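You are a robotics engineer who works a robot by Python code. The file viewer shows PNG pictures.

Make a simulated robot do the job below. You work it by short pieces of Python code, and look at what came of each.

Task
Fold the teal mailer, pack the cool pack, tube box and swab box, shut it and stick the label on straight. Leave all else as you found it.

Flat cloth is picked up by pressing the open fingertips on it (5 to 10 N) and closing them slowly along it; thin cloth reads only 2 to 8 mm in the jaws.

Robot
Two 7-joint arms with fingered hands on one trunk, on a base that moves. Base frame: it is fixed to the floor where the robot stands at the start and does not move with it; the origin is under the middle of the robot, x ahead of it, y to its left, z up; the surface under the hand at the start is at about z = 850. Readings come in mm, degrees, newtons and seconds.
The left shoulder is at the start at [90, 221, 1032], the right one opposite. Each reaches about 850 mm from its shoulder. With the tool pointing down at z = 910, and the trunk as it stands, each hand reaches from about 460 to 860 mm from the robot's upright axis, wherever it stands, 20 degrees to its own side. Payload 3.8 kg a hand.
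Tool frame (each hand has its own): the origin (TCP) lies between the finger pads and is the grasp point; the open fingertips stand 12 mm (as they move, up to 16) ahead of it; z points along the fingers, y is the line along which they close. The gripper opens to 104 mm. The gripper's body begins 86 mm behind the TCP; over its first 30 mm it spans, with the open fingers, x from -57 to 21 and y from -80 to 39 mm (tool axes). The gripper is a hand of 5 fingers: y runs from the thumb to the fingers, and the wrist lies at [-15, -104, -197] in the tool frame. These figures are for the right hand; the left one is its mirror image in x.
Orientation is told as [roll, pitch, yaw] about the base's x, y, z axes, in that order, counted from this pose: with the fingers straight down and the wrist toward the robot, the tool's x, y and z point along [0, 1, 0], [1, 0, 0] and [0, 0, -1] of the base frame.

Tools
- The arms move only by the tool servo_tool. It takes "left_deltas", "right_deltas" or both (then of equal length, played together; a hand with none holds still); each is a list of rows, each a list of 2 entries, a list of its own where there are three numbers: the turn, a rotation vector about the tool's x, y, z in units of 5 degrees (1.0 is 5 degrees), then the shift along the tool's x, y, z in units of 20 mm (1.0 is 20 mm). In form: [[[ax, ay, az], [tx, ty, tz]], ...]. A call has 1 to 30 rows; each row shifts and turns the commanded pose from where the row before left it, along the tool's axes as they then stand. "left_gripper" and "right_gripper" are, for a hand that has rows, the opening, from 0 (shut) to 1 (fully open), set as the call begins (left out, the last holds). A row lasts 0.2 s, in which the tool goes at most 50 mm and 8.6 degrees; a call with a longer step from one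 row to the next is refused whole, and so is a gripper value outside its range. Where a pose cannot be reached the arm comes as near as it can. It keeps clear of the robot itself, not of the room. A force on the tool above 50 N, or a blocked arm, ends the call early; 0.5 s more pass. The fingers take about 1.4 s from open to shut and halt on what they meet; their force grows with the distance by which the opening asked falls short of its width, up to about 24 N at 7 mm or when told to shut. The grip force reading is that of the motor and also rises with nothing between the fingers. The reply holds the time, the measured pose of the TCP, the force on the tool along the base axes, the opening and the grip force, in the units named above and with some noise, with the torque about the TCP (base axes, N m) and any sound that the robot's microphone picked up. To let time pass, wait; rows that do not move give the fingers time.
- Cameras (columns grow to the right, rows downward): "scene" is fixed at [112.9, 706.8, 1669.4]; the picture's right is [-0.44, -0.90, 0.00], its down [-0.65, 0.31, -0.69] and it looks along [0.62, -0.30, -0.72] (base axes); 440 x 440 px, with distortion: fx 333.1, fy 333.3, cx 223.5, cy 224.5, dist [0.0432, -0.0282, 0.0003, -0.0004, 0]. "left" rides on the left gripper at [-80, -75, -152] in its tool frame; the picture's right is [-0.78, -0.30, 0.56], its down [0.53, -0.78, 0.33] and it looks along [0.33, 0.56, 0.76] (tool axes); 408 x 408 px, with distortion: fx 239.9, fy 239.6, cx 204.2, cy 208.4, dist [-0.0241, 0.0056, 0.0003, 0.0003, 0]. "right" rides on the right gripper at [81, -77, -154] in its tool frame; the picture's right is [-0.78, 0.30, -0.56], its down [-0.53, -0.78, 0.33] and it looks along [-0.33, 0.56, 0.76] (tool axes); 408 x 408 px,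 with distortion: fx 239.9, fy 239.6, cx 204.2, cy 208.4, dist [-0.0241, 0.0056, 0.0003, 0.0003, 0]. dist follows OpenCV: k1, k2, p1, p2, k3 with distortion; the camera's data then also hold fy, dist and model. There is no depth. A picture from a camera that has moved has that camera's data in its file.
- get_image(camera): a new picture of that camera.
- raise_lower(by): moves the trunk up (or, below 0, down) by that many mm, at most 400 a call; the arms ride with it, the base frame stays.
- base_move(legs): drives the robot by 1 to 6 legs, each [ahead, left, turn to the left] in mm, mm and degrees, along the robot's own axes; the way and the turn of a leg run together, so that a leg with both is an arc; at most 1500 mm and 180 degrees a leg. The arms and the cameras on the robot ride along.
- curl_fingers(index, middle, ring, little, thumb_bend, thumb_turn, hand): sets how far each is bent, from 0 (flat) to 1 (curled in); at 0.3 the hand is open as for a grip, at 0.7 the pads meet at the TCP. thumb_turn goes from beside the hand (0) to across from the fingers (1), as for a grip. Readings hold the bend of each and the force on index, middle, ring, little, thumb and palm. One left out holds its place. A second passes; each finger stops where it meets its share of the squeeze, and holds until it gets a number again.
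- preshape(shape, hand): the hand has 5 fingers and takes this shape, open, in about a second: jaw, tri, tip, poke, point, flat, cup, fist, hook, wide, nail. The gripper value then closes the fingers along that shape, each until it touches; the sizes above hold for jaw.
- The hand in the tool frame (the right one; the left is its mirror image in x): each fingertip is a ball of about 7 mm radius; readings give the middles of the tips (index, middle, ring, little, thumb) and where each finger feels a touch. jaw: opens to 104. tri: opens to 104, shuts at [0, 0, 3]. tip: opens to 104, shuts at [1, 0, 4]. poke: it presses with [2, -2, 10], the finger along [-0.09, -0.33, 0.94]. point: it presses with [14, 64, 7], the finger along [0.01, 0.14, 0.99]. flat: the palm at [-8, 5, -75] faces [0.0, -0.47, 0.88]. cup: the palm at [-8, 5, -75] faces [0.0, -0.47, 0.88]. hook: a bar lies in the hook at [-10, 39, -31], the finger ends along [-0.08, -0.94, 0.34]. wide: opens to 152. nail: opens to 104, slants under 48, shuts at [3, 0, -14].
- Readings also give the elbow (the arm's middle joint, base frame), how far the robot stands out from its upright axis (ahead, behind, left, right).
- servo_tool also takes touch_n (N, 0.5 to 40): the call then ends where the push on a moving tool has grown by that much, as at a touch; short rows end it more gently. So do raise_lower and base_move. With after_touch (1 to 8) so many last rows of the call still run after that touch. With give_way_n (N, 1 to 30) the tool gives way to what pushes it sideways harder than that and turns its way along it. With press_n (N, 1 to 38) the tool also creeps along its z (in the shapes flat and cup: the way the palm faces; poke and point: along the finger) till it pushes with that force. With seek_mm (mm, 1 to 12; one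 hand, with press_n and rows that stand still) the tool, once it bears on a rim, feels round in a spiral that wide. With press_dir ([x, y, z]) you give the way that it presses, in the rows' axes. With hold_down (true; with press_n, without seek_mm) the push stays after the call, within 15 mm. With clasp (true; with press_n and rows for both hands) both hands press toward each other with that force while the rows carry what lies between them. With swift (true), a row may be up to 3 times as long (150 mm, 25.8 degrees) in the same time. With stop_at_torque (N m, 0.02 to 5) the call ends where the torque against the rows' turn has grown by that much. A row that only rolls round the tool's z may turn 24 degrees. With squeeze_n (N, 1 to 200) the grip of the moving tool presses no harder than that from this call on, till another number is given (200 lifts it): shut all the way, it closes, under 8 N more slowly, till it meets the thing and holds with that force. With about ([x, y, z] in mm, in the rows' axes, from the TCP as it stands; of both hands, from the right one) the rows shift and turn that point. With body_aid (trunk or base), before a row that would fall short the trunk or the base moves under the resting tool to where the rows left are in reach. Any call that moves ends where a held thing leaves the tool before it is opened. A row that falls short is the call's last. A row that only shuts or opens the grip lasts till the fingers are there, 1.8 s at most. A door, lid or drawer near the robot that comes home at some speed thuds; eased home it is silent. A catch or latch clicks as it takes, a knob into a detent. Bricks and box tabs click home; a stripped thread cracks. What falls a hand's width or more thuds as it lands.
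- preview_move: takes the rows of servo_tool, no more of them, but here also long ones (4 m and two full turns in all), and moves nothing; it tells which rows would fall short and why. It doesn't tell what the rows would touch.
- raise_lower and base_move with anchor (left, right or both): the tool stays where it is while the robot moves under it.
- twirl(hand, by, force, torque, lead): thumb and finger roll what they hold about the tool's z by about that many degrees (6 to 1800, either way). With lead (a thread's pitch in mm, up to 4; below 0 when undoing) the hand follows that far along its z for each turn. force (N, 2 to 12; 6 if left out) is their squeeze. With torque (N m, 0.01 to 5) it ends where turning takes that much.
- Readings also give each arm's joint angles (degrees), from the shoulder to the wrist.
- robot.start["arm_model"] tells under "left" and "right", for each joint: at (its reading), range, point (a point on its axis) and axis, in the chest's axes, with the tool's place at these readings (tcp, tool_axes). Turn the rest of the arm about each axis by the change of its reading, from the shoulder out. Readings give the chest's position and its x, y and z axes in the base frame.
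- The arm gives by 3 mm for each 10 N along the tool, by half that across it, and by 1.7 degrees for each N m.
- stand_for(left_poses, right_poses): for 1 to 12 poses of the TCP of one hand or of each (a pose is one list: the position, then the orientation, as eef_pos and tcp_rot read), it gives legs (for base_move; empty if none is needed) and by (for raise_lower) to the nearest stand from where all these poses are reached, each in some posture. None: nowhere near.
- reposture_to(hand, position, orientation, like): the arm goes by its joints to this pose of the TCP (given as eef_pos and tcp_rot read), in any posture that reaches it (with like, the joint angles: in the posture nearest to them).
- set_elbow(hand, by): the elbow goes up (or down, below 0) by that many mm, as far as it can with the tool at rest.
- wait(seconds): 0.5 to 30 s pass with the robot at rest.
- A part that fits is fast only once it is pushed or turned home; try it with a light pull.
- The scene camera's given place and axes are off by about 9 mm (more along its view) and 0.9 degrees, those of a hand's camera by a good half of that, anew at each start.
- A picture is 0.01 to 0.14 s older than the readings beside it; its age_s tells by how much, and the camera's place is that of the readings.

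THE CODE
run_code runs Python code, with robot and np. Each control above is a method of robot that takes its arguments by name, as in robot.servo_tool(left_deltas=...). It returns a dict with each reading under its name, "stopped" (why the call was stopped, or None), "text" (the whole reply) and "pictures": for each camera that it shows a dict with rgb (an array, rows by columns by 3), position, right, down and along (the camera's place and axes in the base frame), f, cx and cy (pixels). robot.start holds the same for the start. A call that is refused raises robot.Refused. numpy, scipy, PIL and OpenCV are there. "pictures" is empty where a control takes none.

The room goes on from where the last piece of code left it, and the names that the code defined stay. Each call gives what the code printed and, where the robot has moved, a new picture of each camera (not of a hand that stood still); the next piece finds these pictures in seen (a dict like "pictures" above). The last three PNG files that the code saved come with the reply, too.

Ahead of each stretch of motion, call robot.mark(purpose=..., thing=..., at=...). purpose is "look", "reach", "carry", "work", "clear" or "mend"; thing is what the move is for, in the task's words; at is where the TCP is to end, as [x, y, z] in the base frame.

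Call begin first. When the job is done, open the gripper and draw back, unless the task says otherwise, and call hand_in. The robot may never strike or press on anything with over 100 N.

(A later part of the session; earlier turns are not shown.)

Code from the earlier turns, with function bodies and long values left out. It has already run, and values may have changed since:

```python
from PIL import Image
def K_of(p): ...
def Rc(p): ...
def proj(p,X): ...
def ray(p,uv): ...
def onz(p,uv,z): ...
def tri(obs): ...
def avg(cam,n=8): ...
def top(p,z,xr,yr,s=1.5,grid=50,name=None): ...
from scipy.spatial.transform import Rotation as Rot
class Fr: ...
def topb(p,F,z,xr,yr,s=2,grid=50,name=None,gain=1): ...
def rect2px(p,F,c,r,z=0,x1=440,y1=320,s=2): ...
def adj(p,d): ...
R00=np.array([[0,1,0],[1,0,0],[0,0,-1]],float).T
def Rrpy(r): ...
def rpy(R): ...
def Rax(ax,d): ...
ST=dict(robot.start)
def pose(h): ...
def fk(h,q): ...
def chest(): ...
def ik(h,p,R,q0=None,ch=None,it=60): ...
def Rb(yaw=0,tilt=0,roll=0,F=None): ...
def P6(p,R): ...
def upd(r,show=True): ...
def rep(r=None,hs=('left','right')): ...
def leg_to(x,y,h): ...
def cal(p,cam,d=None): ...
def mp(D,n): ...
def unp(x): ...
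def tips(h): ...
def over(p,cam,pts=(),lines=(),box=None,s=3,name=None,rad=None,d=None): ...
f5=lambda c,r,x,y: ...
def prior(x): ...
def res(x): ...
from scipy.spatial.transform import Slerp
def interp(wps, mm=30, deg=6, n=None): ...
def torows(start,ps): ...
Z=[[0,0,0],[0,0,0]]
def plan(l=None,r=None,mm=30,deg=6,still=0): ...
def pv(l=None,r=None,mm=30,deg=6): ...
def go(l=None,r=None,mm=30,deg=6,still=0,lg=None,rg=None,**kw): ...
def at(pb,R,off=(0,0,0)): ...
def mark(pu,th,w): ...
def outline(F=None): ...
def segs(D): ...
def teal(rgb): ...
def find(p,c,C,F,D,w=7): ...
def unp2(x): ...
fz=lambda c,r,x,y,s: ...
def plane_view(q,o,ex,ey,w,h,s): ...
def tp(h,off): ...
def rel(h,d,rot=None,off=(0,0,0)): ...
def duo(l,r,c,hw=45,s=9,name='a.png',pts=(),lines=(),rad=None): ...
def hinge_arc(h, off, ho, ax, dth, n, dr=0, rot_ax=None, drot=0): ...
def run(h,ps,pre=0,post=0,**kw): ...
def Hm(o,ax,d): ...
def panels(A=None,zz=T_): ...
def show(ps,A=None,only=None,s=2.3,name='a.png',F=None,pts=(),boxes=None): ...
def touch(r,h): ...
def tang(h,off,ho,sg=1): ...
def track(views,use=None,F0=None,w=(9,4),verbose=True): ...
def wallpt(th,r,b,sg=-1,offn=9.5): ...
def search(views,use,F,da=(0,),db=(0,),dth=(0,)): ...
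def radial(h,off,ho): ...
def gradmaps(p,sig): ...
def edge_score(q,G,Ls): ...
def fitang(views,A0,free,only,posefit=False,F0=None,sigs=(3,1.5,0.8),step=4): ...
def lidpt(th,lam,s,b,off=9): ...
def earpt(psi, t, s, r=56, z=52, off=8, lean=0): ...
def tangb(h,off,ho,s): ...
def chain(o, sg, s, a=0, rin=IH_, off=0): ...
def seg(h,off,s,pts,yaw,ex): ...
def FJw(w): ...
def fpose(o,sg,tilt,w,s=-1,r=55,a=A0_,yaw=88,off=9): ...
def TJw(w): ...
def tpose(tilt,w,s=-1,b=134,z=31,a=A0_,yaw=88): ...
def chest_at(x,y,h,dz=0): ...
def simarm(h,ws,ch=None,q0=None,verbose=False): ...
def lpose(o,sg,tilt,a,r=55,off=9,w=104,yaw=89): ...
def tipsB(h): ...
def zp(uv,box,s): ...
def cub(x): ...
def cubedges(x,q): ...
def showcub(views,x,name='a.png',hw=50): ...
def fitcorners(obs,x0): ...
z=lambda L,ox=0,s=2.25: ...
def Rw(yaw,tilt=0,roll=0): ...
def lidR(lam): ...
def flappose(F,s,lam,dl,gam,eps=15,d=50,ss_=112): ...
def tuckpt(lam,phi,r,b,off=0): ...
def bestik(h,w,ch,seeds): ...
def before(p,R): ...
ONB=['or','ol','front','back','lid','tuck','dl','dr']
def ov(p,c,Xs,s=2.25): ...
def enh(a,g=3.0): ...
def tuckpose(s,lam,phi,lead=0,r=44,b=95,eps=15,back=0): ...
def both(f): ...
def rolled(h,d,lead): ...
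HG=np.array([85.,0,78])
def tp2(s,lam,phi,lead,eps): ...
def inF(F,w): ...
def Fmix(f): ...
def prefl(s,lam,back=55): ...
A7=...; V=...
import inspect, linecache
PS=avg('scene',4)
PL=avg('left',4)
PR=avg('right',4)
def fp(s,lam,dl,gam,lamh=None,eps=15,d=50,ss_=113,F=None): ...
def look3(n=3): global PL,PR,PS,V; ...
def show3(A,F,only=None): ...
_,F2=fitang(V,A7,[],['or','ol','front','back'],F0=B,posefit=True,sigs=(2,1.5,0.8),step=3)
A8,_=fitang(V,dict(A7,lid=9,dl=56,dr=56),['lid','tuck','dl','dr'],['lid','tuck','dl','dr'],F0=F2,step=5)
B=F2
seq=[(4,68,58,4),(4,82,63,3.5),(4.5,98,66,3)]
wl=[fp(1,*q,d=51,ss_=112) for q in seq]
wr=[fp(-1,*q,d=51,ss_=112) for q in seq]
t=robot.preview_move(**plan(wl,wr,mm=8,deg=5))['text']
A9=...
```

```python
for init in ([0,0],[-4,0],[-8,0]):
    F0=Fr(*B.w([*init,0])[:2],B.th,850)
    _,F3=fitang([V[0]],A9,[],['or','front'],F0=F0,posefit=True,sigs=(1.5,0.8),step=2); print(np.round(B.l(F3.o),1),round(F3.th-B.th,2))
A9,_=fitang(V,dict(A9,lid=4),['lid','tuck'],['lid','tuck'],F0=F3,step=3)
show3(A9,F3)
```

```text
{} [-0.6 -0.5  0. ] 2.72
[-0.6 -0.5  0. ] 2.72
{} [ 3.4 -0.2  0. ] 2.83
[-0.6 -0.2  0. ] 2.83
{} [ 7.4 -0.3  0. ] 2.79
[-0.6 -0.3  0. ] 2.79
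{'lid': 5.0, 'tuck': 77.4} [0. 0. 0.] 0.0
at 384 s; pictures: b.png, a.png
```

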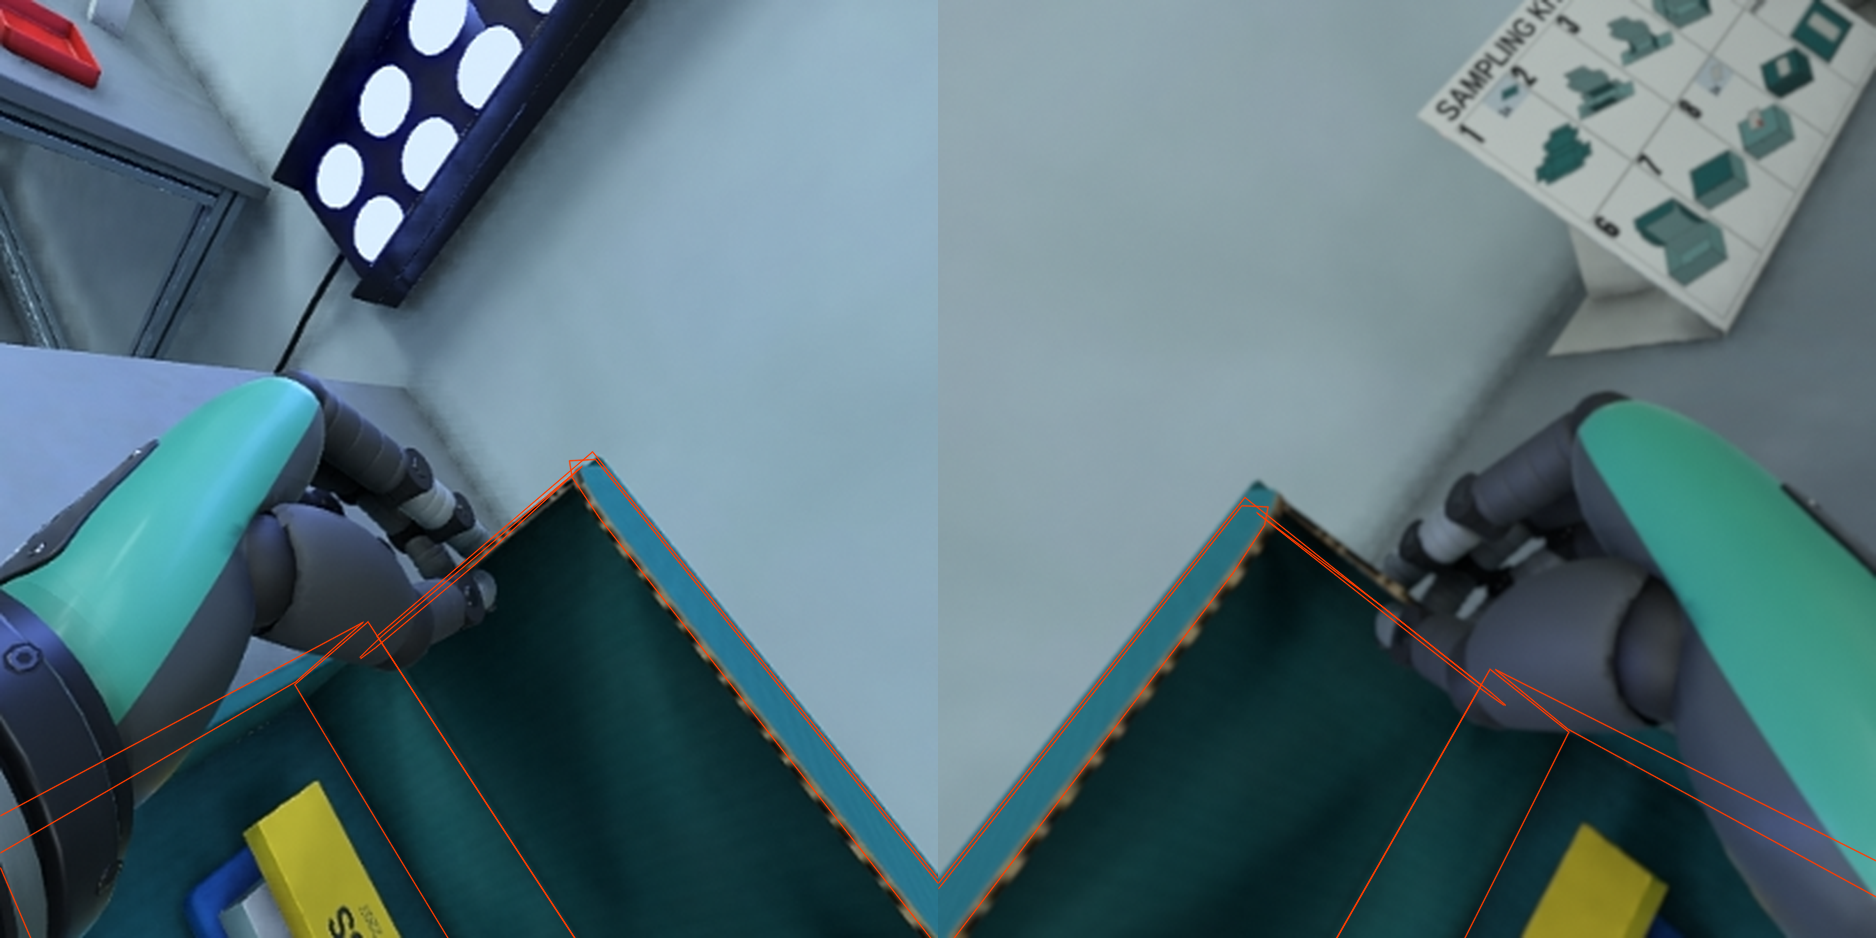

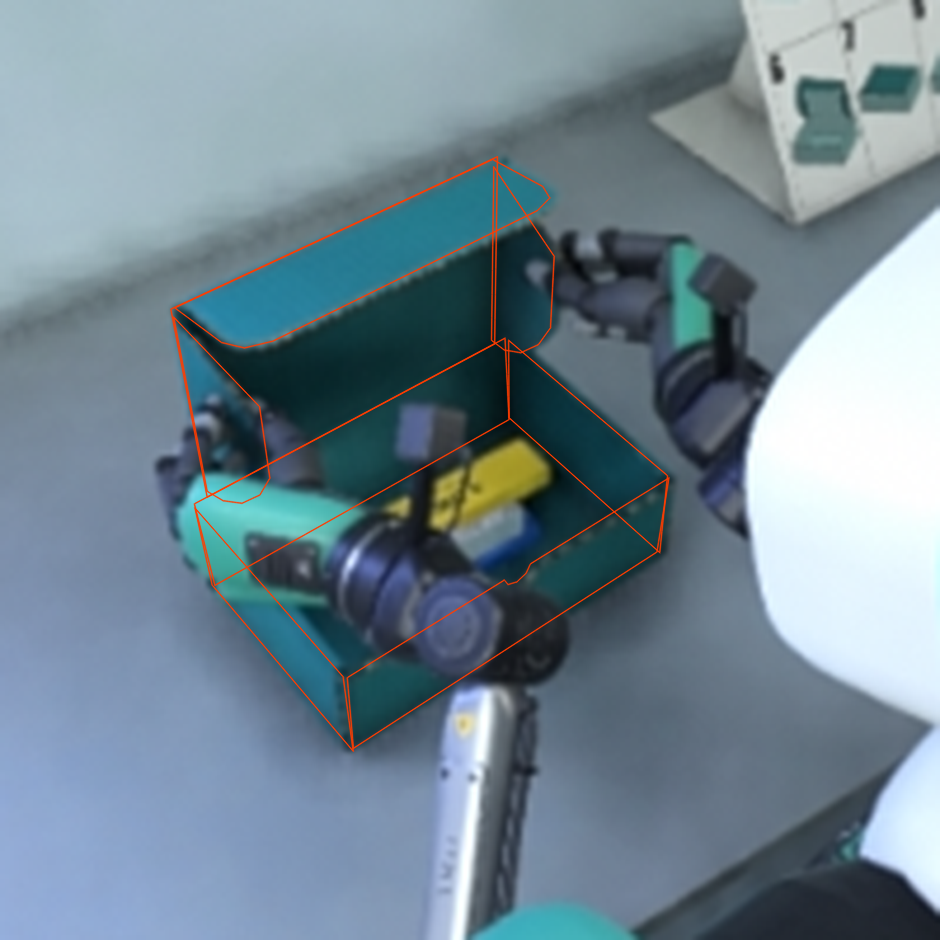

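```python
B=Fr(*F2.w([-2.5,0,0])[:2],F2.th,850)
def arc(h,angs,dr=0,rot=0):
    p,R=pose(h); q=B.l(p)-HG; out=[]
    for a_ in angs:
        f=a_/angs[-1]; v=lidR(a_)@q; n=v*[1,0,1]/np.hypot(v[0],v[2])
        out.append((B.w(HG+v+n*dr*f),B.R@lidR(rot*f)@B.R.T@R))
    return out
angs=[6,12,18,24,30,36]
wl=arc('left',angs,-1.0,1); wr=arc('right',angs,-1.0,1)
print(np.round(B.l(wl[-1][0]),1),np.round(B.l(wr[-1][0]),1))
t=robot.preview_move(**plan(wl,wr,mm=7,deg=5))['text']; print(t[:60])
if 'every row' in t:
    mark('work','teal mailer',wr[-1])
    r=go(wl,wr,mm=7,deg=5,lg=0,rg=0,squeeze_n=8,touch_n=7)
    tipsB('left'); tipsB('right')
    look3()
    A10,_=fitang(V,dict(A9,lid=40),['lid','tuck'],['lid','tuck'],F0=B,step=5)
    show3(A10,B)
```

```text
[-22.4 109.7 133. ] [ -22.6 -108.8  132.2]
every row is in reach
left fingertips at the last pose, as n
  | left joints allow a turn about the tool's z of: [360.0, -50.0]
  | right joints allow a turn about the tool's z of: [60.0, -160.0]
l t387.7 B [-25.7 106.8 132.7] rpy [-78.8  -1.4  66.8] F [0.2 4.9 1.1] w 2.3 ff [9.8, 1.5, 0.0, 0.0, 7.6, 0.0] elb z 891.1
r t387.7 B [ -22.9 -108.2  133.7] rpy [ 78.9  -1.7 -66.2] F [-0.4 -4.6  2.1] w 0.0 ff [10.6, 0.8, 0.1, 0.0, 7.2, 0.1] elb z 901.0
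  err left [-3.3 -3.  -0.3] 0.7
  err right [-0.3  0.5  1.5] 0.8
[[-17.6, 111.5, 139.3], [-22.7, 111.8, 120.8], [-29.0, 111.9, 106.3], [-43.2, 119.3, 92.9], [-26.8, 95.6, 132.5]] [0.67, 0.71, 0.71, 0.72, 0.67, 1.0]
[[-13.3, -114.7, 139.1], [-17.7, -113.9, 122.5], [-25.2, -115.3, 106.4], [-39.8, -119.6, 94.1], [-22.4, -101.1, 134.4]] [0.63, 0.7, 0.71, 0.71, 0.7, 1.0]
{'lid': 38.5, 'tuck': 77.7} [0. 0. 0.] 0.0
at 388 s; pictures: scene, right, left, b.png, a.png
```

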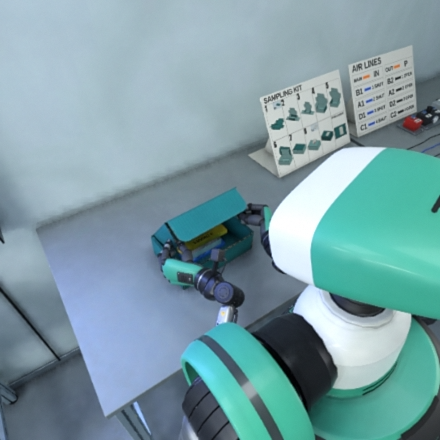

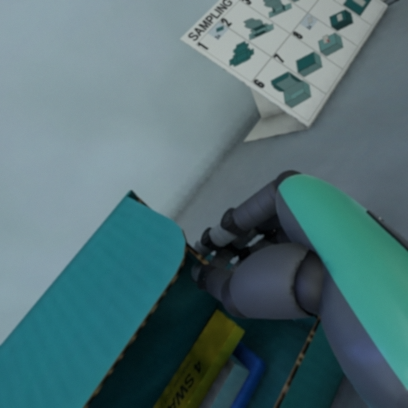

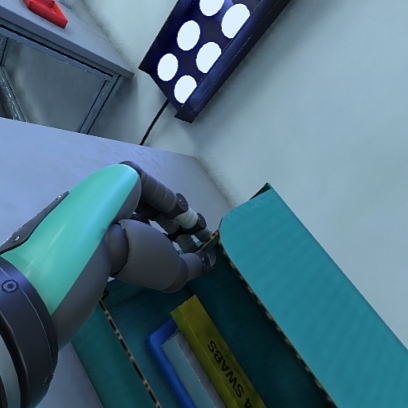

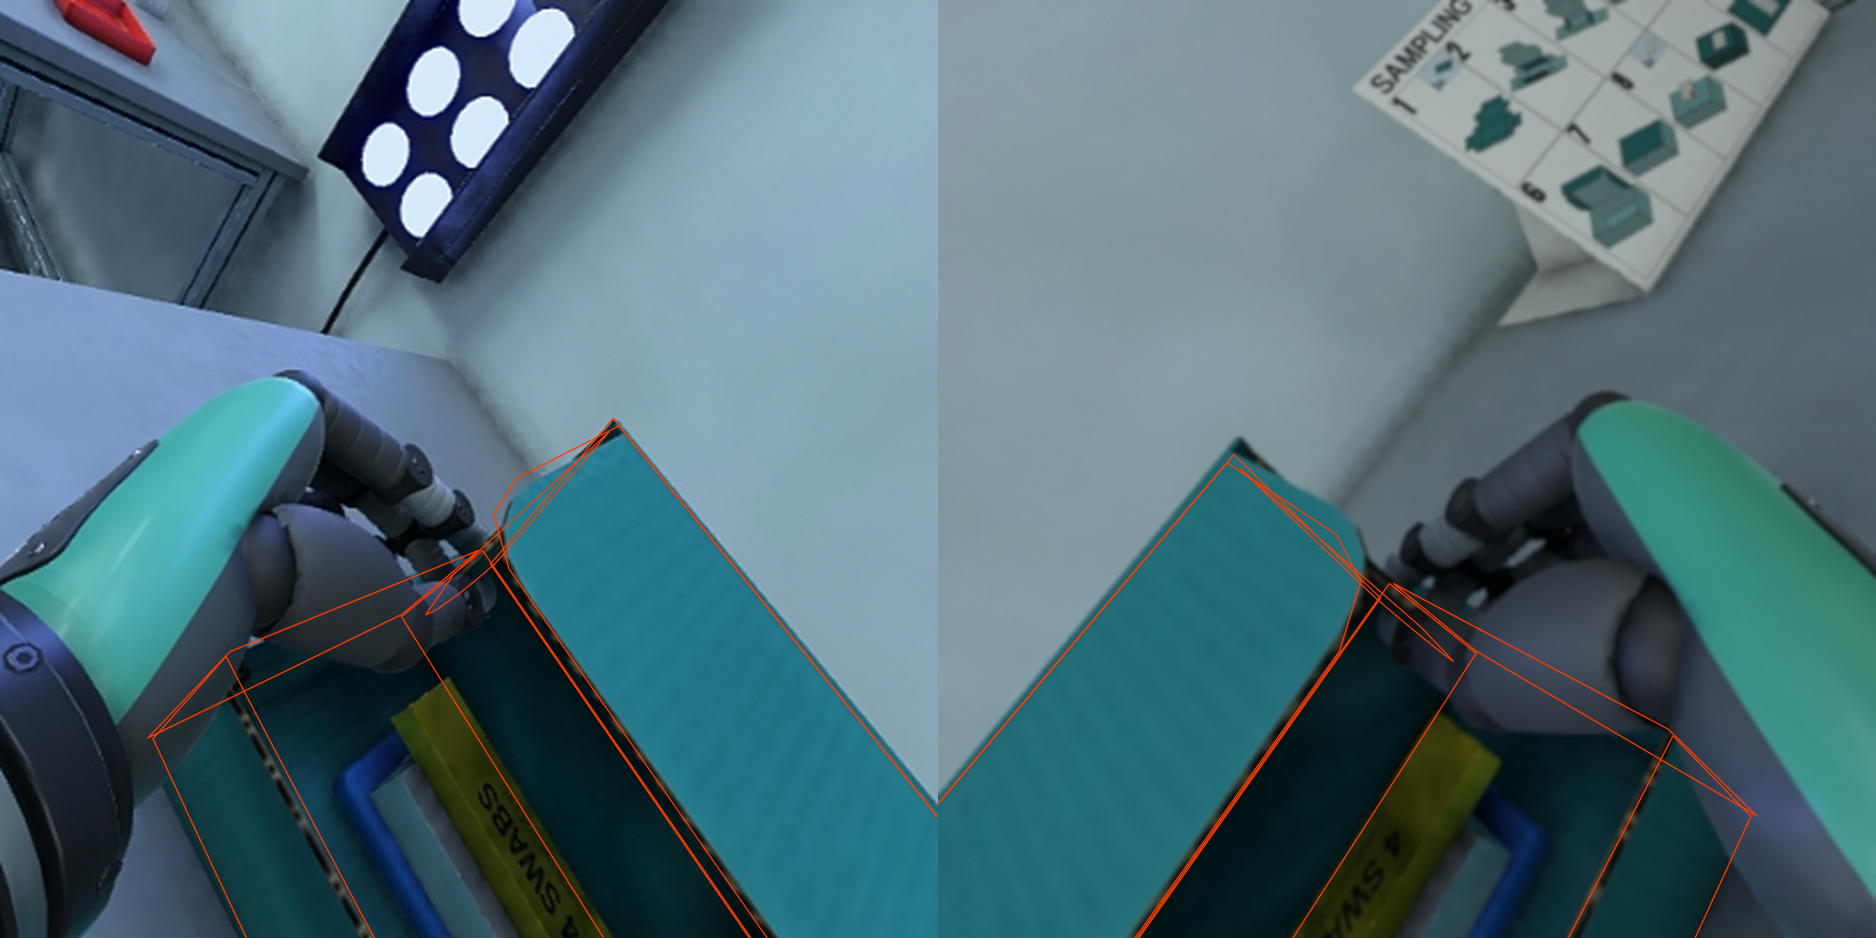

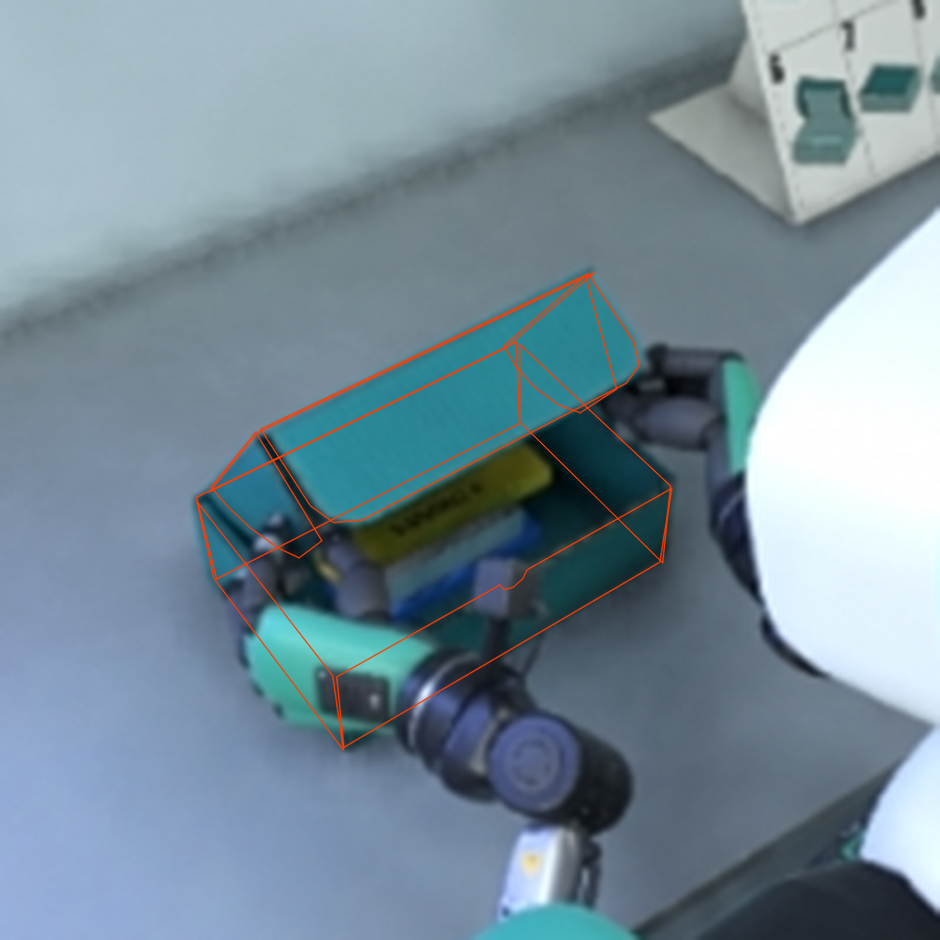

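```python
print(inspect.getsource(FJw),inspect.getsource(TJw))
for w in (30,60,72,85,100): print(w,FJw(w),TJw(w))
S9=avg('scene',10)
im=Image.fromarray(S9['rgb']).crop((140,205,210,275)).resize((840,840),Image.BICUBIC)
im2=Image.fromarray(S9['rgb']).crop((205,175,275,245)).resize((840,840),Image.BICUBIC)
a=np.hstack([np.array(im),np.array(im2)]).astype(float); Image.fromarray(np.clip(255*(a/255)**0.7*1.1,0,255).astype(np.uint8)).save('a.png')
print(ST['left_joint angles'],ST['right_joint angles'],np.round(B.l(chest()[0])),ST['robot x, y, heading'])
```

```text
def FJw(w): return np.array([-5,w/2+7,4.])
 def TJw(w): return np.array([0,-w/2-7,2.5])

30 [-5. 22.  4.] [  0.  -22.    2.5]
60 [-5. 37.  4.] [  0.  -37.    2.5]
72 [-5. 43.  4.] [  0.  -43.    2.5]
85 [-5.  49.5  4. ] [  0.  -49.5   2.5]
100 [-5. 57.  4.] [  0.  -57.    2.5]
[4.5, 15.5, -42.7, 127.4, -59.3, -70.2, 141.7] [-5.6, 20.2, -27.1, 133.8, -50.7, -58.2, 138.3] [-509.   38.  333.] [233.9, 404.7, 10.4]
at 388 s; pictures: a.png
```

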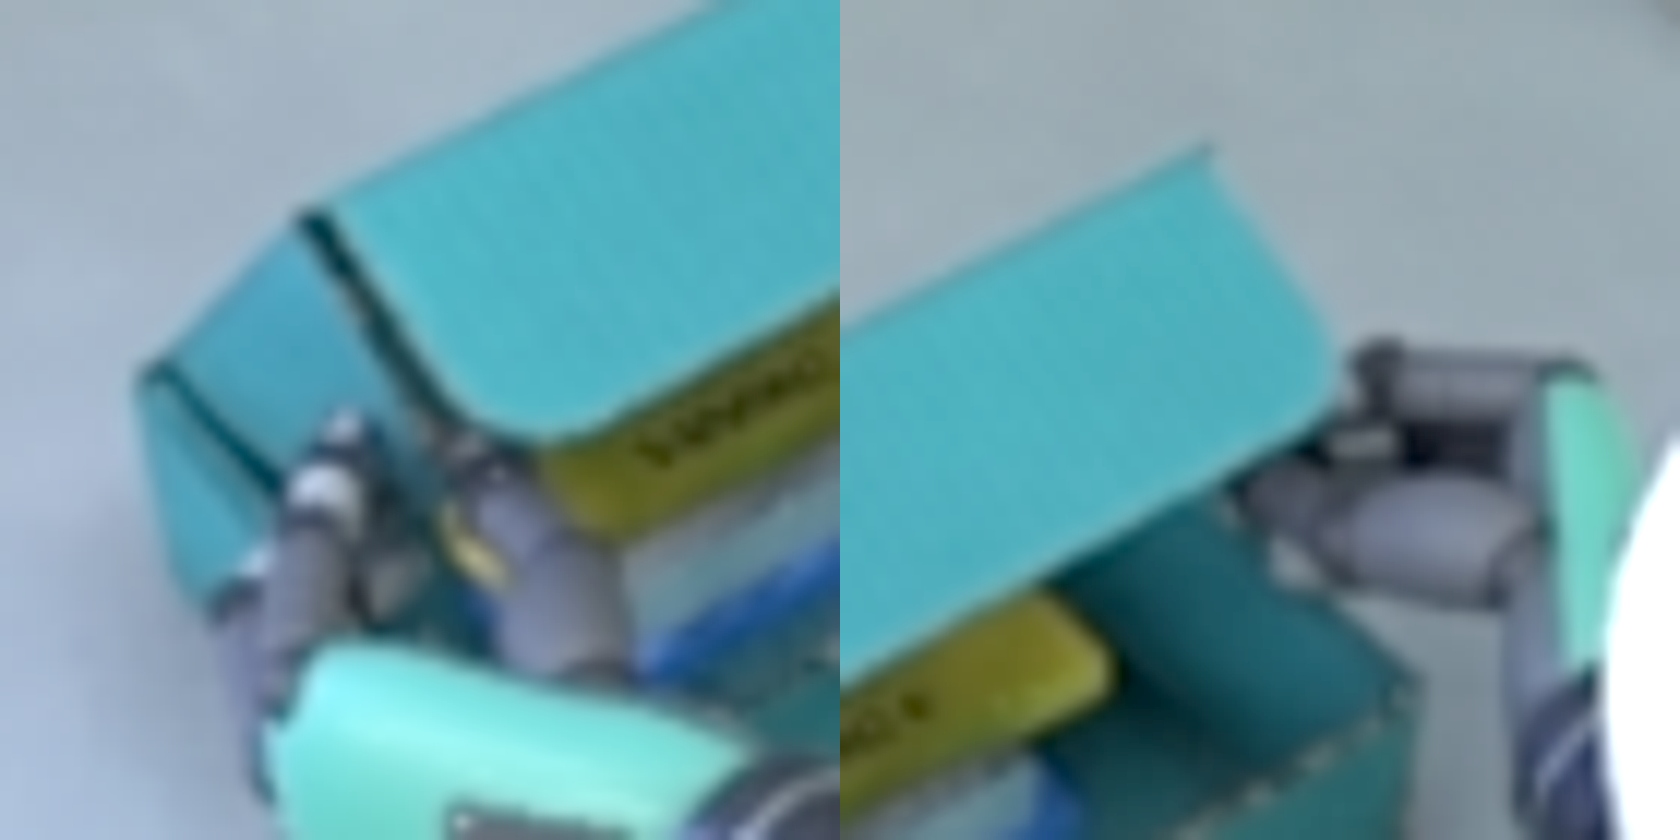

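```python
def cg(lam,phi,sf=92,r=46,b=-5,F=None,of=8.5,ot=8.5):
    F=F or B; l=np.radians(lam)
    f=HG+np.array([-sf*np.sin(l)+of*np.cos(l),b,sf*np.cos(l)+of*np.sin(l)]); t=tuckpt(lam,phi,r,b,ot)
    v=f-t; D=np.hypot(v[0],v[2]); tilt=np.degrees(np.arctan2(v[2],v[0]))+np.degrees(np.arctan2(1.5,D))
    R=Rb(0,tilt,F=F); return (F.w((f+t)/2)-R@[0,0,3.25],R),D-14,tilt
for q in [(36.5,77),(45,90),(52,100),(60,105),(68,105)]:
    w,wd,tl=cg(*q); print(q,np.round(B.l(w[0]),1),round(wd,1),round(tl,1))
pr,Rr=pose('right'); pl,Rl=pose('left')
g0=cg(36.5,77,ot=12)[0]
def slerp(Ra,Rb_,t): return Slerp([0,1],Rot.from_matrix([Ra,Rb_]))(t).as_matrix()
wr=[(B.w([-54,-124,140]),Rr),(B.w([-74,-160,155]),slerp(Rr,g0[1],0.08)),(B.w([-60,-165,215]),slerp(Rr,g0[1],0.35)),(B.w([-25,-105,250]),slerp(Rr,g0[1],0.68)),(g0[0]+B.R@[12,-22,52],slerp(Rr,g0[1],0.94)),(g0[0]+B.R@[5,0,16],g0[1])]
print(np.degrees(Rot.from_matrix(Rr.T@g0[1]).magnitude()))
cl=[g0]+[cg(*q)[0] for q in [(45,90),(52,100),(60,105),(68,105)]]+[at([-50,-5,94],Rb(0,-3))]
print(simarm('right',interp([pose('right')]+wr+cl,mm=40,deg=12),verbose=True))
print(robot.preview_move(**plan(None,wr+cl,mm=40,deg=8))['text'])
```

```text
(36.5, 77) [ -7.9  -5.  179.3] 86.2 -21.8
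(45, 90) [-19.7  -5.  159.8] 79.4 -8.4
(52, 100) [-26.1  -5.  143.7] 73.5 2.2
(60, 105) [-32.5  -5.  126.6] 70.2 11.9
(68, 105) [-38.1  -5.  109.8] 70.2 19.9
110.9243739319461
[-13.  25. -24. 141. -50. -58. 139.] 0.0 elb [-533. -296.   66.] wr [-278. -112.  164.]
[-17.  35. -16. 143. -42. -54. 139.] 27.9 elb [-539. -346.   95.] wr [-279. -156.  163.]
[ -9.  39.  -4. 143.  -5. -53. 113.] 46.2 elb [-504. -368.  103.] wr [-242. -202.  217.]
[  8.  43.   3. 143.  28. -76.  92.] 36.5 elb [-435. -383.  117.] wr [-220. -225.  310.]
[ 20.  43.  -1. 143.  34. -88.  86.] 11.7 elb [-392. -383.  129.] wr [-218. -214.  351.]
[ 35.  44. -11. 138.  41. -96.  82.] 0.1 elb [-344. -384.  156.] wr [-197. -196.  383.]
[  50.   41.  -21.  128.   48. -104.   75.] 0.2 elb [-292. -367.  186.] wr [-158. -177.  418.]
[  62.   35.  -29.  117.   51. -110.   69.] 0.1 elb [-251. -340.  212.] wr [-116. -146.  441.]
[  70.   28.  -38.  106.   53. -113.   62.] 0.1 elb [-220. -304.  234.] wr [ -73. -102.  449.]
[  79.   21.  -46.   92.   56. -114.   55.] 0.0 elb [-197. -269.  266.] wr [-31. -53. 452.]
[  78.   18.  -51.   89.   56. -114.   53.] 0.0 elb [-194. -251.  258.] wr [-23. -22. 421.]
[  73.   21.  -52.   99.   51. -110.   56.] 0.0 elb [-206. -269.  237.] wr [-56. -20. 391.]
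[  69.   27.  -56.  112.   41. -104.   62.] 0.1 elb [-222. -295.  219.] wr [-109.  -20.  360.]
[ 64.  32. -61. 122.  28. -99.  67.] 0.0 elb [-241. -317.  204.] wr [-157.  -20.  318.]
[ 60.  36. -69. 129.  10. -94.  74.] 0.0 elb [-262. -335.  189.] wr [-200.  -20.  265.]
[ 61.  34. -65. 125.  22. -96.  71.] 0.0 elb [-256. -327.  190.] wr [-178.  -20.  281.]
[ 62.  31. -62. 119.  34. -99.  67.] 0.1 elb [-247. -315.  192.] wr [-144.  -20.  296.]
[(0, 2, 4), (28, 1, 4), (46, 1, 4), (36, 1, 4), (12, 1, 4), (0, 5, 4), (0, 11, 6), (0, 5, 6), (0, 1, 6), (0, 1, 6), (0, 1, 6), (0, 5, 6), (0, 10, 6), (0, 16, 6), (0, 15, 4), (0, 18, 4), (0, 15, 6)]
right hand would fall short: row 2, 3, 4, 5, 6, 7, 8, 9, 10, 11 (row 2: joint 4 at its end (1 is at the shoulder); short by 27.0 mm and 5.0 degrees; another posture of the arm reaches the last pose; with body_aid the robot looks for a place from which the rows are in reach)
right fingertips at the last pose, as now bent (base frame): [[701.0, 456.0, 935.0], [701.0, 439.0, 937.0], [702.0, 423.0, 941.0], [704.0, 407.0, 953.0], [686.0, 448.0, 939.0]]
at 388 s; pictures: scene
```

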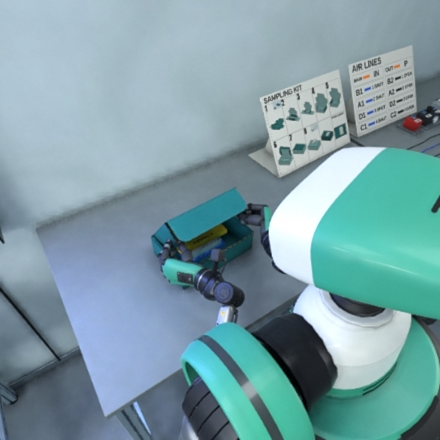

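```python
q,e,pts=ik('right',*pose('right'),q0=np.array(ST['right_joint angles'],float)); SH=B.l(pts[1]); print('shoulder',np.round(SH),np.round([B.l(p) for p in pts]))
def wrist(w,s=-1): return B.l(w[0]+w[1]@[15*s,-104,-197])
print('d now',np.linalg.norm(wrist(pose('right'))-SH))
def Rg(s,gam,eps,lamh=0): return B.R@lidR(lamh)@Rax('z',s*gam)@Rax('x',-s*(90-eps))@R00
for sf,r_ in((92,46),(102,48),(112,48)):
    print(sf,[ (round(cg(*q,sf=sf,r=r_)[1]),round(cg(*q,sf=sf,r=r_)[2])) for q in [(36.5,77),(45,90),(52,100),(60,105),(68,105)]])
    for b in (-50,-5,30):
        cl=[cg(*q,sf=sf,r=r_,b=b)[0] for q in [(36.5,77),(45,90),(52,100),(60,105),(68,105)]]
        print('  ',b,simarm('right',cl,q0=[70,20,-45,95,55,-105,55]))
for p,R in [([-54,-122,140],Rg(-1,64,15,3)),([-54,-122,138],Rg(-1,50,10,3)),([-58,-150,138],Rg(-1,35,10,3)),([-30,-185,145],Rg(-1,20,10,3)),([20,-190,170],Rg(-1,10,20,0)),([40,-170,210],Rg(-1,5,40,0)),([35,-110,245],Rg(-1,0,65,-8))]:
    w=(B.w(p),R); print(p,np.round(wrist(w)),round(np.linalg.norm(wrist(w)-SH)))
```

```text
shoulder [-470. -184.  329.] [[-470. -115.  329.]
 [-470. -184.  329.]
 [-487. -214.  249.]
 [-501. -271.   51.]
 [-410. -213.   66.]
 [-245.  -91.  154.]
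 [-192. -104.  146.]]
d now 300.4566141371073
92 [(86, -22), (79, -8), (73, 2), (70, 12), (70, 20)]
   -50 [(0, 2, 6), (0, 9, 6), (0, 15, 6), (0, 14, 4), (0, 10, 4)]
   -5 [(0, 2, 6), (0, 8, 6), (0, 13, 6), (0, 18, 6), (0, 14, 4)]
   30 [(0, 2, 6), (0, 8, 6), (0, 12, 6), (0, 16, 6), (0, 18, 6)]
102 [(79, -18), (73, -3), (67, 8), (64, 18), (64, 26)]
   -50 [(0, 3, 6), (0, 11, 6), (0, 16, 4), (0, 10, 4), (0, 7, 4)]
   -5 [(0, 3, 6), (0, 9, 6), (0, 14, 6), (0, 14, 4), (0, 12, 4)]
   30 [(0, 3, 6), (0, 8, 6), (0, 13, 6), (0, 16, 6), (0, 16, 4)]
112 [(71, -14), (65, 1), (60, 14), (58, 24), (58, 32)]
   -50 [(0, 4, 6), (0, 12, 6), (0, 12, 4), (0, 7, 4), (0, 5, 4)]
   -5 [(0, 4, 6), (0, 10, 6), (0, 15, 6), (0, 11, 4), (0, 10, 4)]
   30 [(0, 4, 6), (0, 9, 6), (0, 13, 6), (0, 16, 4), (0, 14, 4)]
[-54, -122, 140] [-276. -114.  165.] 264
[-54, -122, 138] [-272. -169.  146.] 270
[-58, -150, 138] [-257. -251.  147.] 289
[-30, -185, 145] [-196. -334.  156.] 358
[20, -190, 170] [-115. -359.  223.] 410
[40, -170, 210] [ -78. -321.  325.] 416
[35, -110, 245] [ -44. -207.  430.] 439
at 388 s; pictures: none, as the robot has not moved
```

```python
def cg2(lam,phi,**k): return cg(lam,phi,**{**dict(sf=100,r=48,b=-5),**k})
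g0,wd0,tl0=cg2(36,77,ot=12)
wa=[(B.w([-53,-121,139]),Rg(-1,58,14,3)),(B.w([-58,-150,139]),Rg(-1,36,11,3)),(B.w([-35,-180,148]),Rg(-1,22,13,3))]
wb=[(B.w([10,-185,178]),Rg(-1,11,26,0)),(B.w([25,-160,222]),Rg(-1,5,46,-4)),(B.w([15,-95,246]),Rg(-1,1,68,-10)),(g0[0]+B.R@[10,-22,42],Rg(-1,0,86,tl0+2)),(g0[0]+B.R@[7,0,17],g0[1])]
t=robot.preview_move(**plan(None,wa+wb+[g0],mm=30,deg=8))['text']; print(t[:200],wd0,tl0)
if 'every row' in t:
    r=go([rel('left',[0,9,0])],[rel('right',[0,-5,0])],mm=4,lg=0,rg=0,squeeze_n=11)
    mark('clear','teal mailer',wa[-1])
    rows=[Z]+torows(pose('right'),interp([pose('right')]+wa,mm=16,deg=7))
    r=upd(robot.servo_tool(right_deltas=rows,right_gripper=0.26))
    look3(2)
    A11,_=fitang(V,A10,['lid','tuck'],['lid','tuck'],F0=B,step=4)
    show3(A11,B)
```

```text
right hand would fall short: row 8, 9, 10, 11, 12, 13, 14, 15, 16, 17 (row 8: the arm can't take that pose from this posture; short by 22.0 mm and 7.0 degrees; another posture of the arm reaches the l 83.31201783144203 -20.41796079115762
at 388 s; pictures: scene
```

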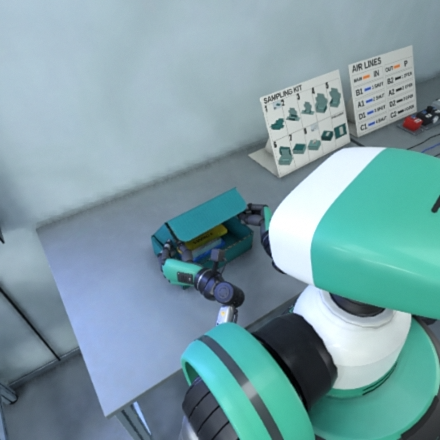

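```python
print(t)
print(simarm('right',interp([pose('right')]+wa+wb+[g0],mm=30,deg=8),verbose=True))
for mm,deg in((20,5),(16,4)):
    ps=interp([pose('right')]+wa+wb+[g0],mm=mm,deg=deg); print(len(ps))
    print(robot.preview_move(right_deltas=torows(pose('right'),ps[:30]))['text'][:330])
```

```text
right hand would fall short: row 8, 9, 10, 11, 12, 13, 14, 15, 16, 17 (row 8: the arm can't take that pose from this posture; short by 22.0 mm and 7.0 degrees; another posture of the arm reaches the last pose; with body_aid the robot looks for a place from which the rows are in reach)
right fingertips at the last pose, as now bent (base frame): [[737.0, 463.0, 1023.0], [738.0, 446.0, 1026.0], [741.0, 430.0, 1030.0], [747.0, 415.0, 1042.0], [725.0, 456.0, 1031.0]]
[-13.  30. -21. 141. -42. -52. 139.] 0.1 elb [-529. -319.   76.] wr [-272. -131.  160.]
[-17.  39. -13. 142. -34. -42. 142.] 0.1 elb [-538. -361.  105.] wr [-274. -172.  158.]
[-22.  47.  -5. 140. -27. -31. 146.] 0.2 elb [-542. -394.  137.] wr [-268. -211.  155.]
[-26.  53.   3. 137. -22. -19. 150.] 0.1 elb [-541. -417.  166.] wr [-257. -250.  152.]
[-27.  63.   8. 131. -16.  -8. 153.] 0.0 elb [-518. -445.  204.] wr [-229. -293.  162.]
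[-25.  73.  10. 124. -11.   1. 155.] 0.0 elb [-489. -464.  245.] wr [-197. -326.  179.]
[-12.  88.  -1. 120.  -5.   4. 159.] 0.1 elb [-448. -475.  307.] wr [-163. -337.  215.]
[-32. 100.  21. 114.  -8.   9. 168.] 0.1 elb [-412. -470.  360.] wr [-128. -345.  251.]
[-22. 113.  11. 114.  -4.  10. 171.] 0.0 elb [-390. -450.  422.] wr [-112. -331.  292.]
[-18. 127.   8. 112.   3.  13. 171.] 0.1 elb [-372. -416.  479.] wr [ -95. -314.  332.]
[-16. 140.   7. 110.   9.  17. 171.] 0.0 elb [-358. -370.  526.] wr [ -81. -289.  369.]
[-16. 146.   7. 110.  10.  18. 171.] 13.6 elb [-353. -344.  545.] wr [ -77. -265.  385.]
[-16. 146.  10. 110.   6.  20. 171.] 38.9 elb [-352. -343.  545.] wr [ -75. -252.  391.]
[-17. 146.  13. 109.   1.  21. 171.] 64.1 elb [-347. -342.  543.] wr [ -72. -238.  395.]
[-20. 146.  17. 109.  -3.  23. 171.] 89.3 elb [-337. -341.  538.] wr [ -67. -222.  390.]
[-23. 146.  20. 108.  -7.  25. 171.] 115.0 elb [-326. -339.  532.] wr [ -62. -206.  386.]
[-27. 146.  23. 108.  -9.  24. 171.] 131.4 elb [-312. -338.  522.] wr [ -58. -193.  370.]
[-30. 146.  24. 109. -10.  21. 171.] 134.6 elb [-303. -338.  515.] wr [ -64. -187.  346.]
[(0, 3, 4), (0, 2, 4), (0, 3, 4), (0, 7, 4), (0, 13, 4), (0, 16, 7), (0, 13, 7), (0, 3, 7), (0, 1, 7), (0, 1, 7), (0, 1, 7), (14, 1, 2), (39, 1, 2), (64, 1, 2), (89, 1, 2), (115, 1, 2), (131, 1, 2), (135, 1, 2)]
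29
right hand would fall short: row 12, 14, 15, 16, 17, 18, 19, 20, 21, 22, 23, 24, 25, 26, 27 (row 12: joint 7 at its end (1 is at the shoulder); short by 7.0 mm and 2.0 degrees; another posture of the arm reaches the last pose; with body_aid the robot looks for a place from which the rows are in reach)
right fingertips at the las
36
right hand would fall short: row 15, 16, 17, 18, 19, 20, 21, 22, 23, 24, 25, 26, 27, 28, 29, 30 (row 15: the arm can't take that pose from this posture; short by 9.0 mm and 3.0 degrees; another posture of the arm reaches the last pose; with body_aid the robot looks for a place from which the rows are in reach)
right fingertips a
at 388 s; pictures: scene
```

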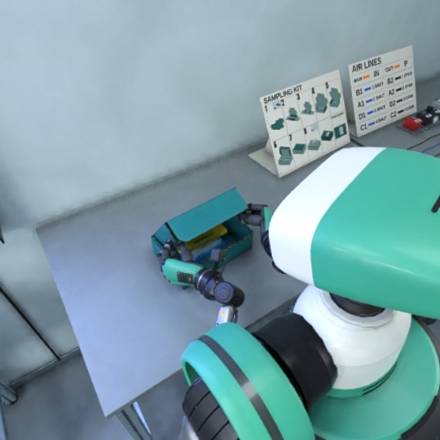

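```python
wa=[(B.w([-52,-121,138]),Rg(-1,62,14,3)),(B.w([-50,-152,139]),Rg(-1,54,15,3)),(B.w([-18,-172,148]),Rg(-1,50,24,3))]
wb=[(B.w([18,-168,185]),Rg(-1,40,42,0)),(B.w([28,-135,228]),Rg(-1,26,58,-3)),(B.w([16,-75,243]),Rg(-1,11,75,-9)),(g0[0]+B.R@[10,-14,38],Rg(-1,2,88,tl0+3)),(g0[0]+B.R@[7,0,17],g0[1])]
print(simarm('right',interp([pose('right')]+wa+wb+[g0],mm=30,deg=8),verbose=True))
t=robot.preview_move(**plan(None,wa+wb+[g0],mm=28,deg=7))['text']; print(t[:400])
```

```text
[-12.  27. -23. 140. -46. -55. 139.] 0.0 elb [-529. -304.   68.] wr [-273. -118.  159.]
[-17.  38. -12. 142. -32. -46. 140.] 0.1 elb [-537. -359.  104.] wr [-271. -175.  164.]
[-11.  48.  -8. 141. -14. -49. 134.] 0.0 elb [-502. -399.  133.] wr [-244. -203.  191.]
[ -1.  57.  -9. 139.   2. -54. 128.] 0.1 elb [-464. -426.  164.] wr [-219. -215.  225.]
[ 11.  62. -14. 137.  17. -59. 120.] 0.0 elb [-430. -439.  190.] wr [-195. -219.  262.]
[ 26.  63. -20. 133.  30. -65. 110.] 0.0 elb [-398. -439.  204.] wr [-169. -221.  297.]
[ 37.  60. -25. 129.  39. -72. 100.] 0.1 elb [-368. -431.  209.] wr [-150. -216.  330.]
[ 47.  56. -29. 125.  45. -79.  91.] 0.1 elb [-337. -418.  214.] wr [-131. -207.  362.]
[ 56.  51. -33. 119.  50. -86.  83.] 0.0 elb [-305. -401.  223.] wr [-111. -196.  392.]
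[ 63.  46. -36. 115.  52. -92.  77.] 0.0 elb [-279. -384.  232.] wr [ -97. -175.  411.]
[ 69.  41. -40. 111.  54. -98.  72.] 0.0 elb [-255. -364.  243.] wr [ -84. -151.  427.]
[  74.   36.  -44.  107.   56. -102.   67.] 0.0 elb [-234. -342.  256.] wr [ -71. -125.  443.]
[  78.   31.  -47.  102.   57. -106.   63.] 0.0 elb [-218. -318.  265.] wr [-59. -93. 445.]
[  80.   26.  -51.   97.   58. -109.   60.] 0.0 elb [-204. -292.  273.] wr [-48. -57. 444.]
[  81.   22.  -54.   93.   59. -110.   57.] 0.0 elb [-196. -270.  274.] wr [-37. -28. 431.]
[  79.   22.  -56.   94.   58. -109.   57.] 0.0 elb [-198. -270.  261.] wr [-40. -20. 406.]
[(0, 3, 4), (0, 1, 4), (0, 3, 4), (0, 4, 4), (0, 7, 4), (0, 11, 4), (0, 15, 4), (0, 19, 4), (0, 24, 4), (0, 22, 6), (0, 17, 6), (0, 12, 6), (0, 8, 6), (0, 5, 6), (0, 4, 6), (0, 5, 6)]
every row is in reach
right fingertips at the last pose, as now bent (base frame): [[737.0, 464.0, 1023.0], [738.0, 446.0, 1026.0], [741.0, 431.0, 1030.0], [747.0, 415.0, 1042.0], [725.0, 456.0, 1031.0]]
at 388 s; pictures: scene
```

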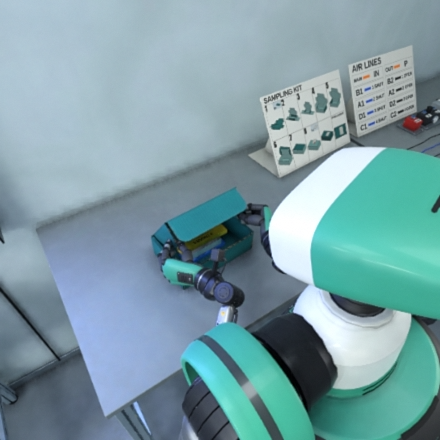

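```python
wb[0]=(B.w([16,-176,186]),wb[0][1]); wb[1]=(B.w([28,-144,235]),wb[1][1])
t=robot.preview_move(**plan(None,wa+wb,mm=22,deg=7))['text']; print(t[:30])
if 'every row' in t:
    r=go([rel('left',[0,9,0])],[rel('right',[0,-5,0])],mm=4,lg=0,rg=0,squeeze_n=11)
    mark('clear','teal mailer',wb[0])
    rows=[Z]+torows(pose('right'),interp([pose('right')]+wa+wb[:1],mm=18,deg=7))
    r=upd(robot.servo_tool(right_deltas=rows,right_gripper=0.26))
    if r['stopped'] is None and np.linalg.norm(pose('right')[0]-wb[0][0])<10:
        mark('reach','teal mailer',g0)
        r=go(None,wb[1:-1],mm=26,deg=7,rg=0.82)
    look3(2)
    _,F3=fitang(V,A10,[],['or','ol','front'],F0=B,posefit=True,sigs=(1.5,0.8),step=3)
    A11,_=fitang(V,A10,['lid','tuck'],['lid','tuck'],F0=F3,step=4)
    show3(A11,F3)
```

```text
every row is in reach
right fi
  | left joints allow a turn about the tool's z of: [180.0, -50.0]
  | right joints allow a turn about the tool's z of: [60.0, -160.0]
l t388.8 B [-24.9 115.9 132.5] rpy [-78.7  -1.4  66.7] F [-1.1  3.1  0.7] w 2.1 ff [8.9, 1.6, 0.0, 0.0, 9.0, 0.0] elb z 891.3
r t388.8 B [ -23.7 -114.1  132.2] rpy [ 79.   -1.7 -66.2] F [-0.3 -3.9  1.9] w 0.0 ff [10.2, 2.4, 0.0, 0.1, 9.0, 0.0] elb z 903.1
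  err left [ 0.8  0.1 -0.2] 0.1
  err right [-0.8 -0.9 -1.5] 0.1
  | right joints allow a turn about the tool's z of: [90.0, -60.0]
l t392.4 B [-24.9 112.8 132. ] rpy [-78.6  -1.2  66.2] F [0.7 1.2 1.5] w 1.7 ff [7.9, 1.5, 0.2, 0.0, 8.6, 0.1] elb z 895.9
r t392.4 B [  18.7 -172.4  185.3] rpy [ 48.    0.4 -39.5] F [0.  0.2 0.6] w 26.9 ff [0.1, 0.0, 0.1, 0.0, 0.0, 0.0] elb z 1058.6
  | right joints allow a turn about the tool's z of: [90.0, -120.0]
l t394.9 B [-24.8 112.9 132. ] rpy [-78.6  -1.2  66.2] F [0.6 1.1 1.4] w 1.7 ff [8.3, 0.8, 0.0, 0.1, 8.3, 0.0] elb z 890.4
r t394.9 B [ -2.5 -17.6 220.9] rpy [ 1.3 17.7 -1.8] F [0.2 0.2 0.3] w 87.2 ff [0.0, 0.1, 0.1, 0.0, 0.0, 0.0] elb z 1148.4
  err right [-1.4  1.4 -1.7] 0.4
{} [ 1.9 -2.6  0. ] 1.05
{'lid': 39.6, 'tuck': 75.5} [0. 0. 0.] 0.0
at 395 s; pictures: scene, right, left, b.png, a.png
```

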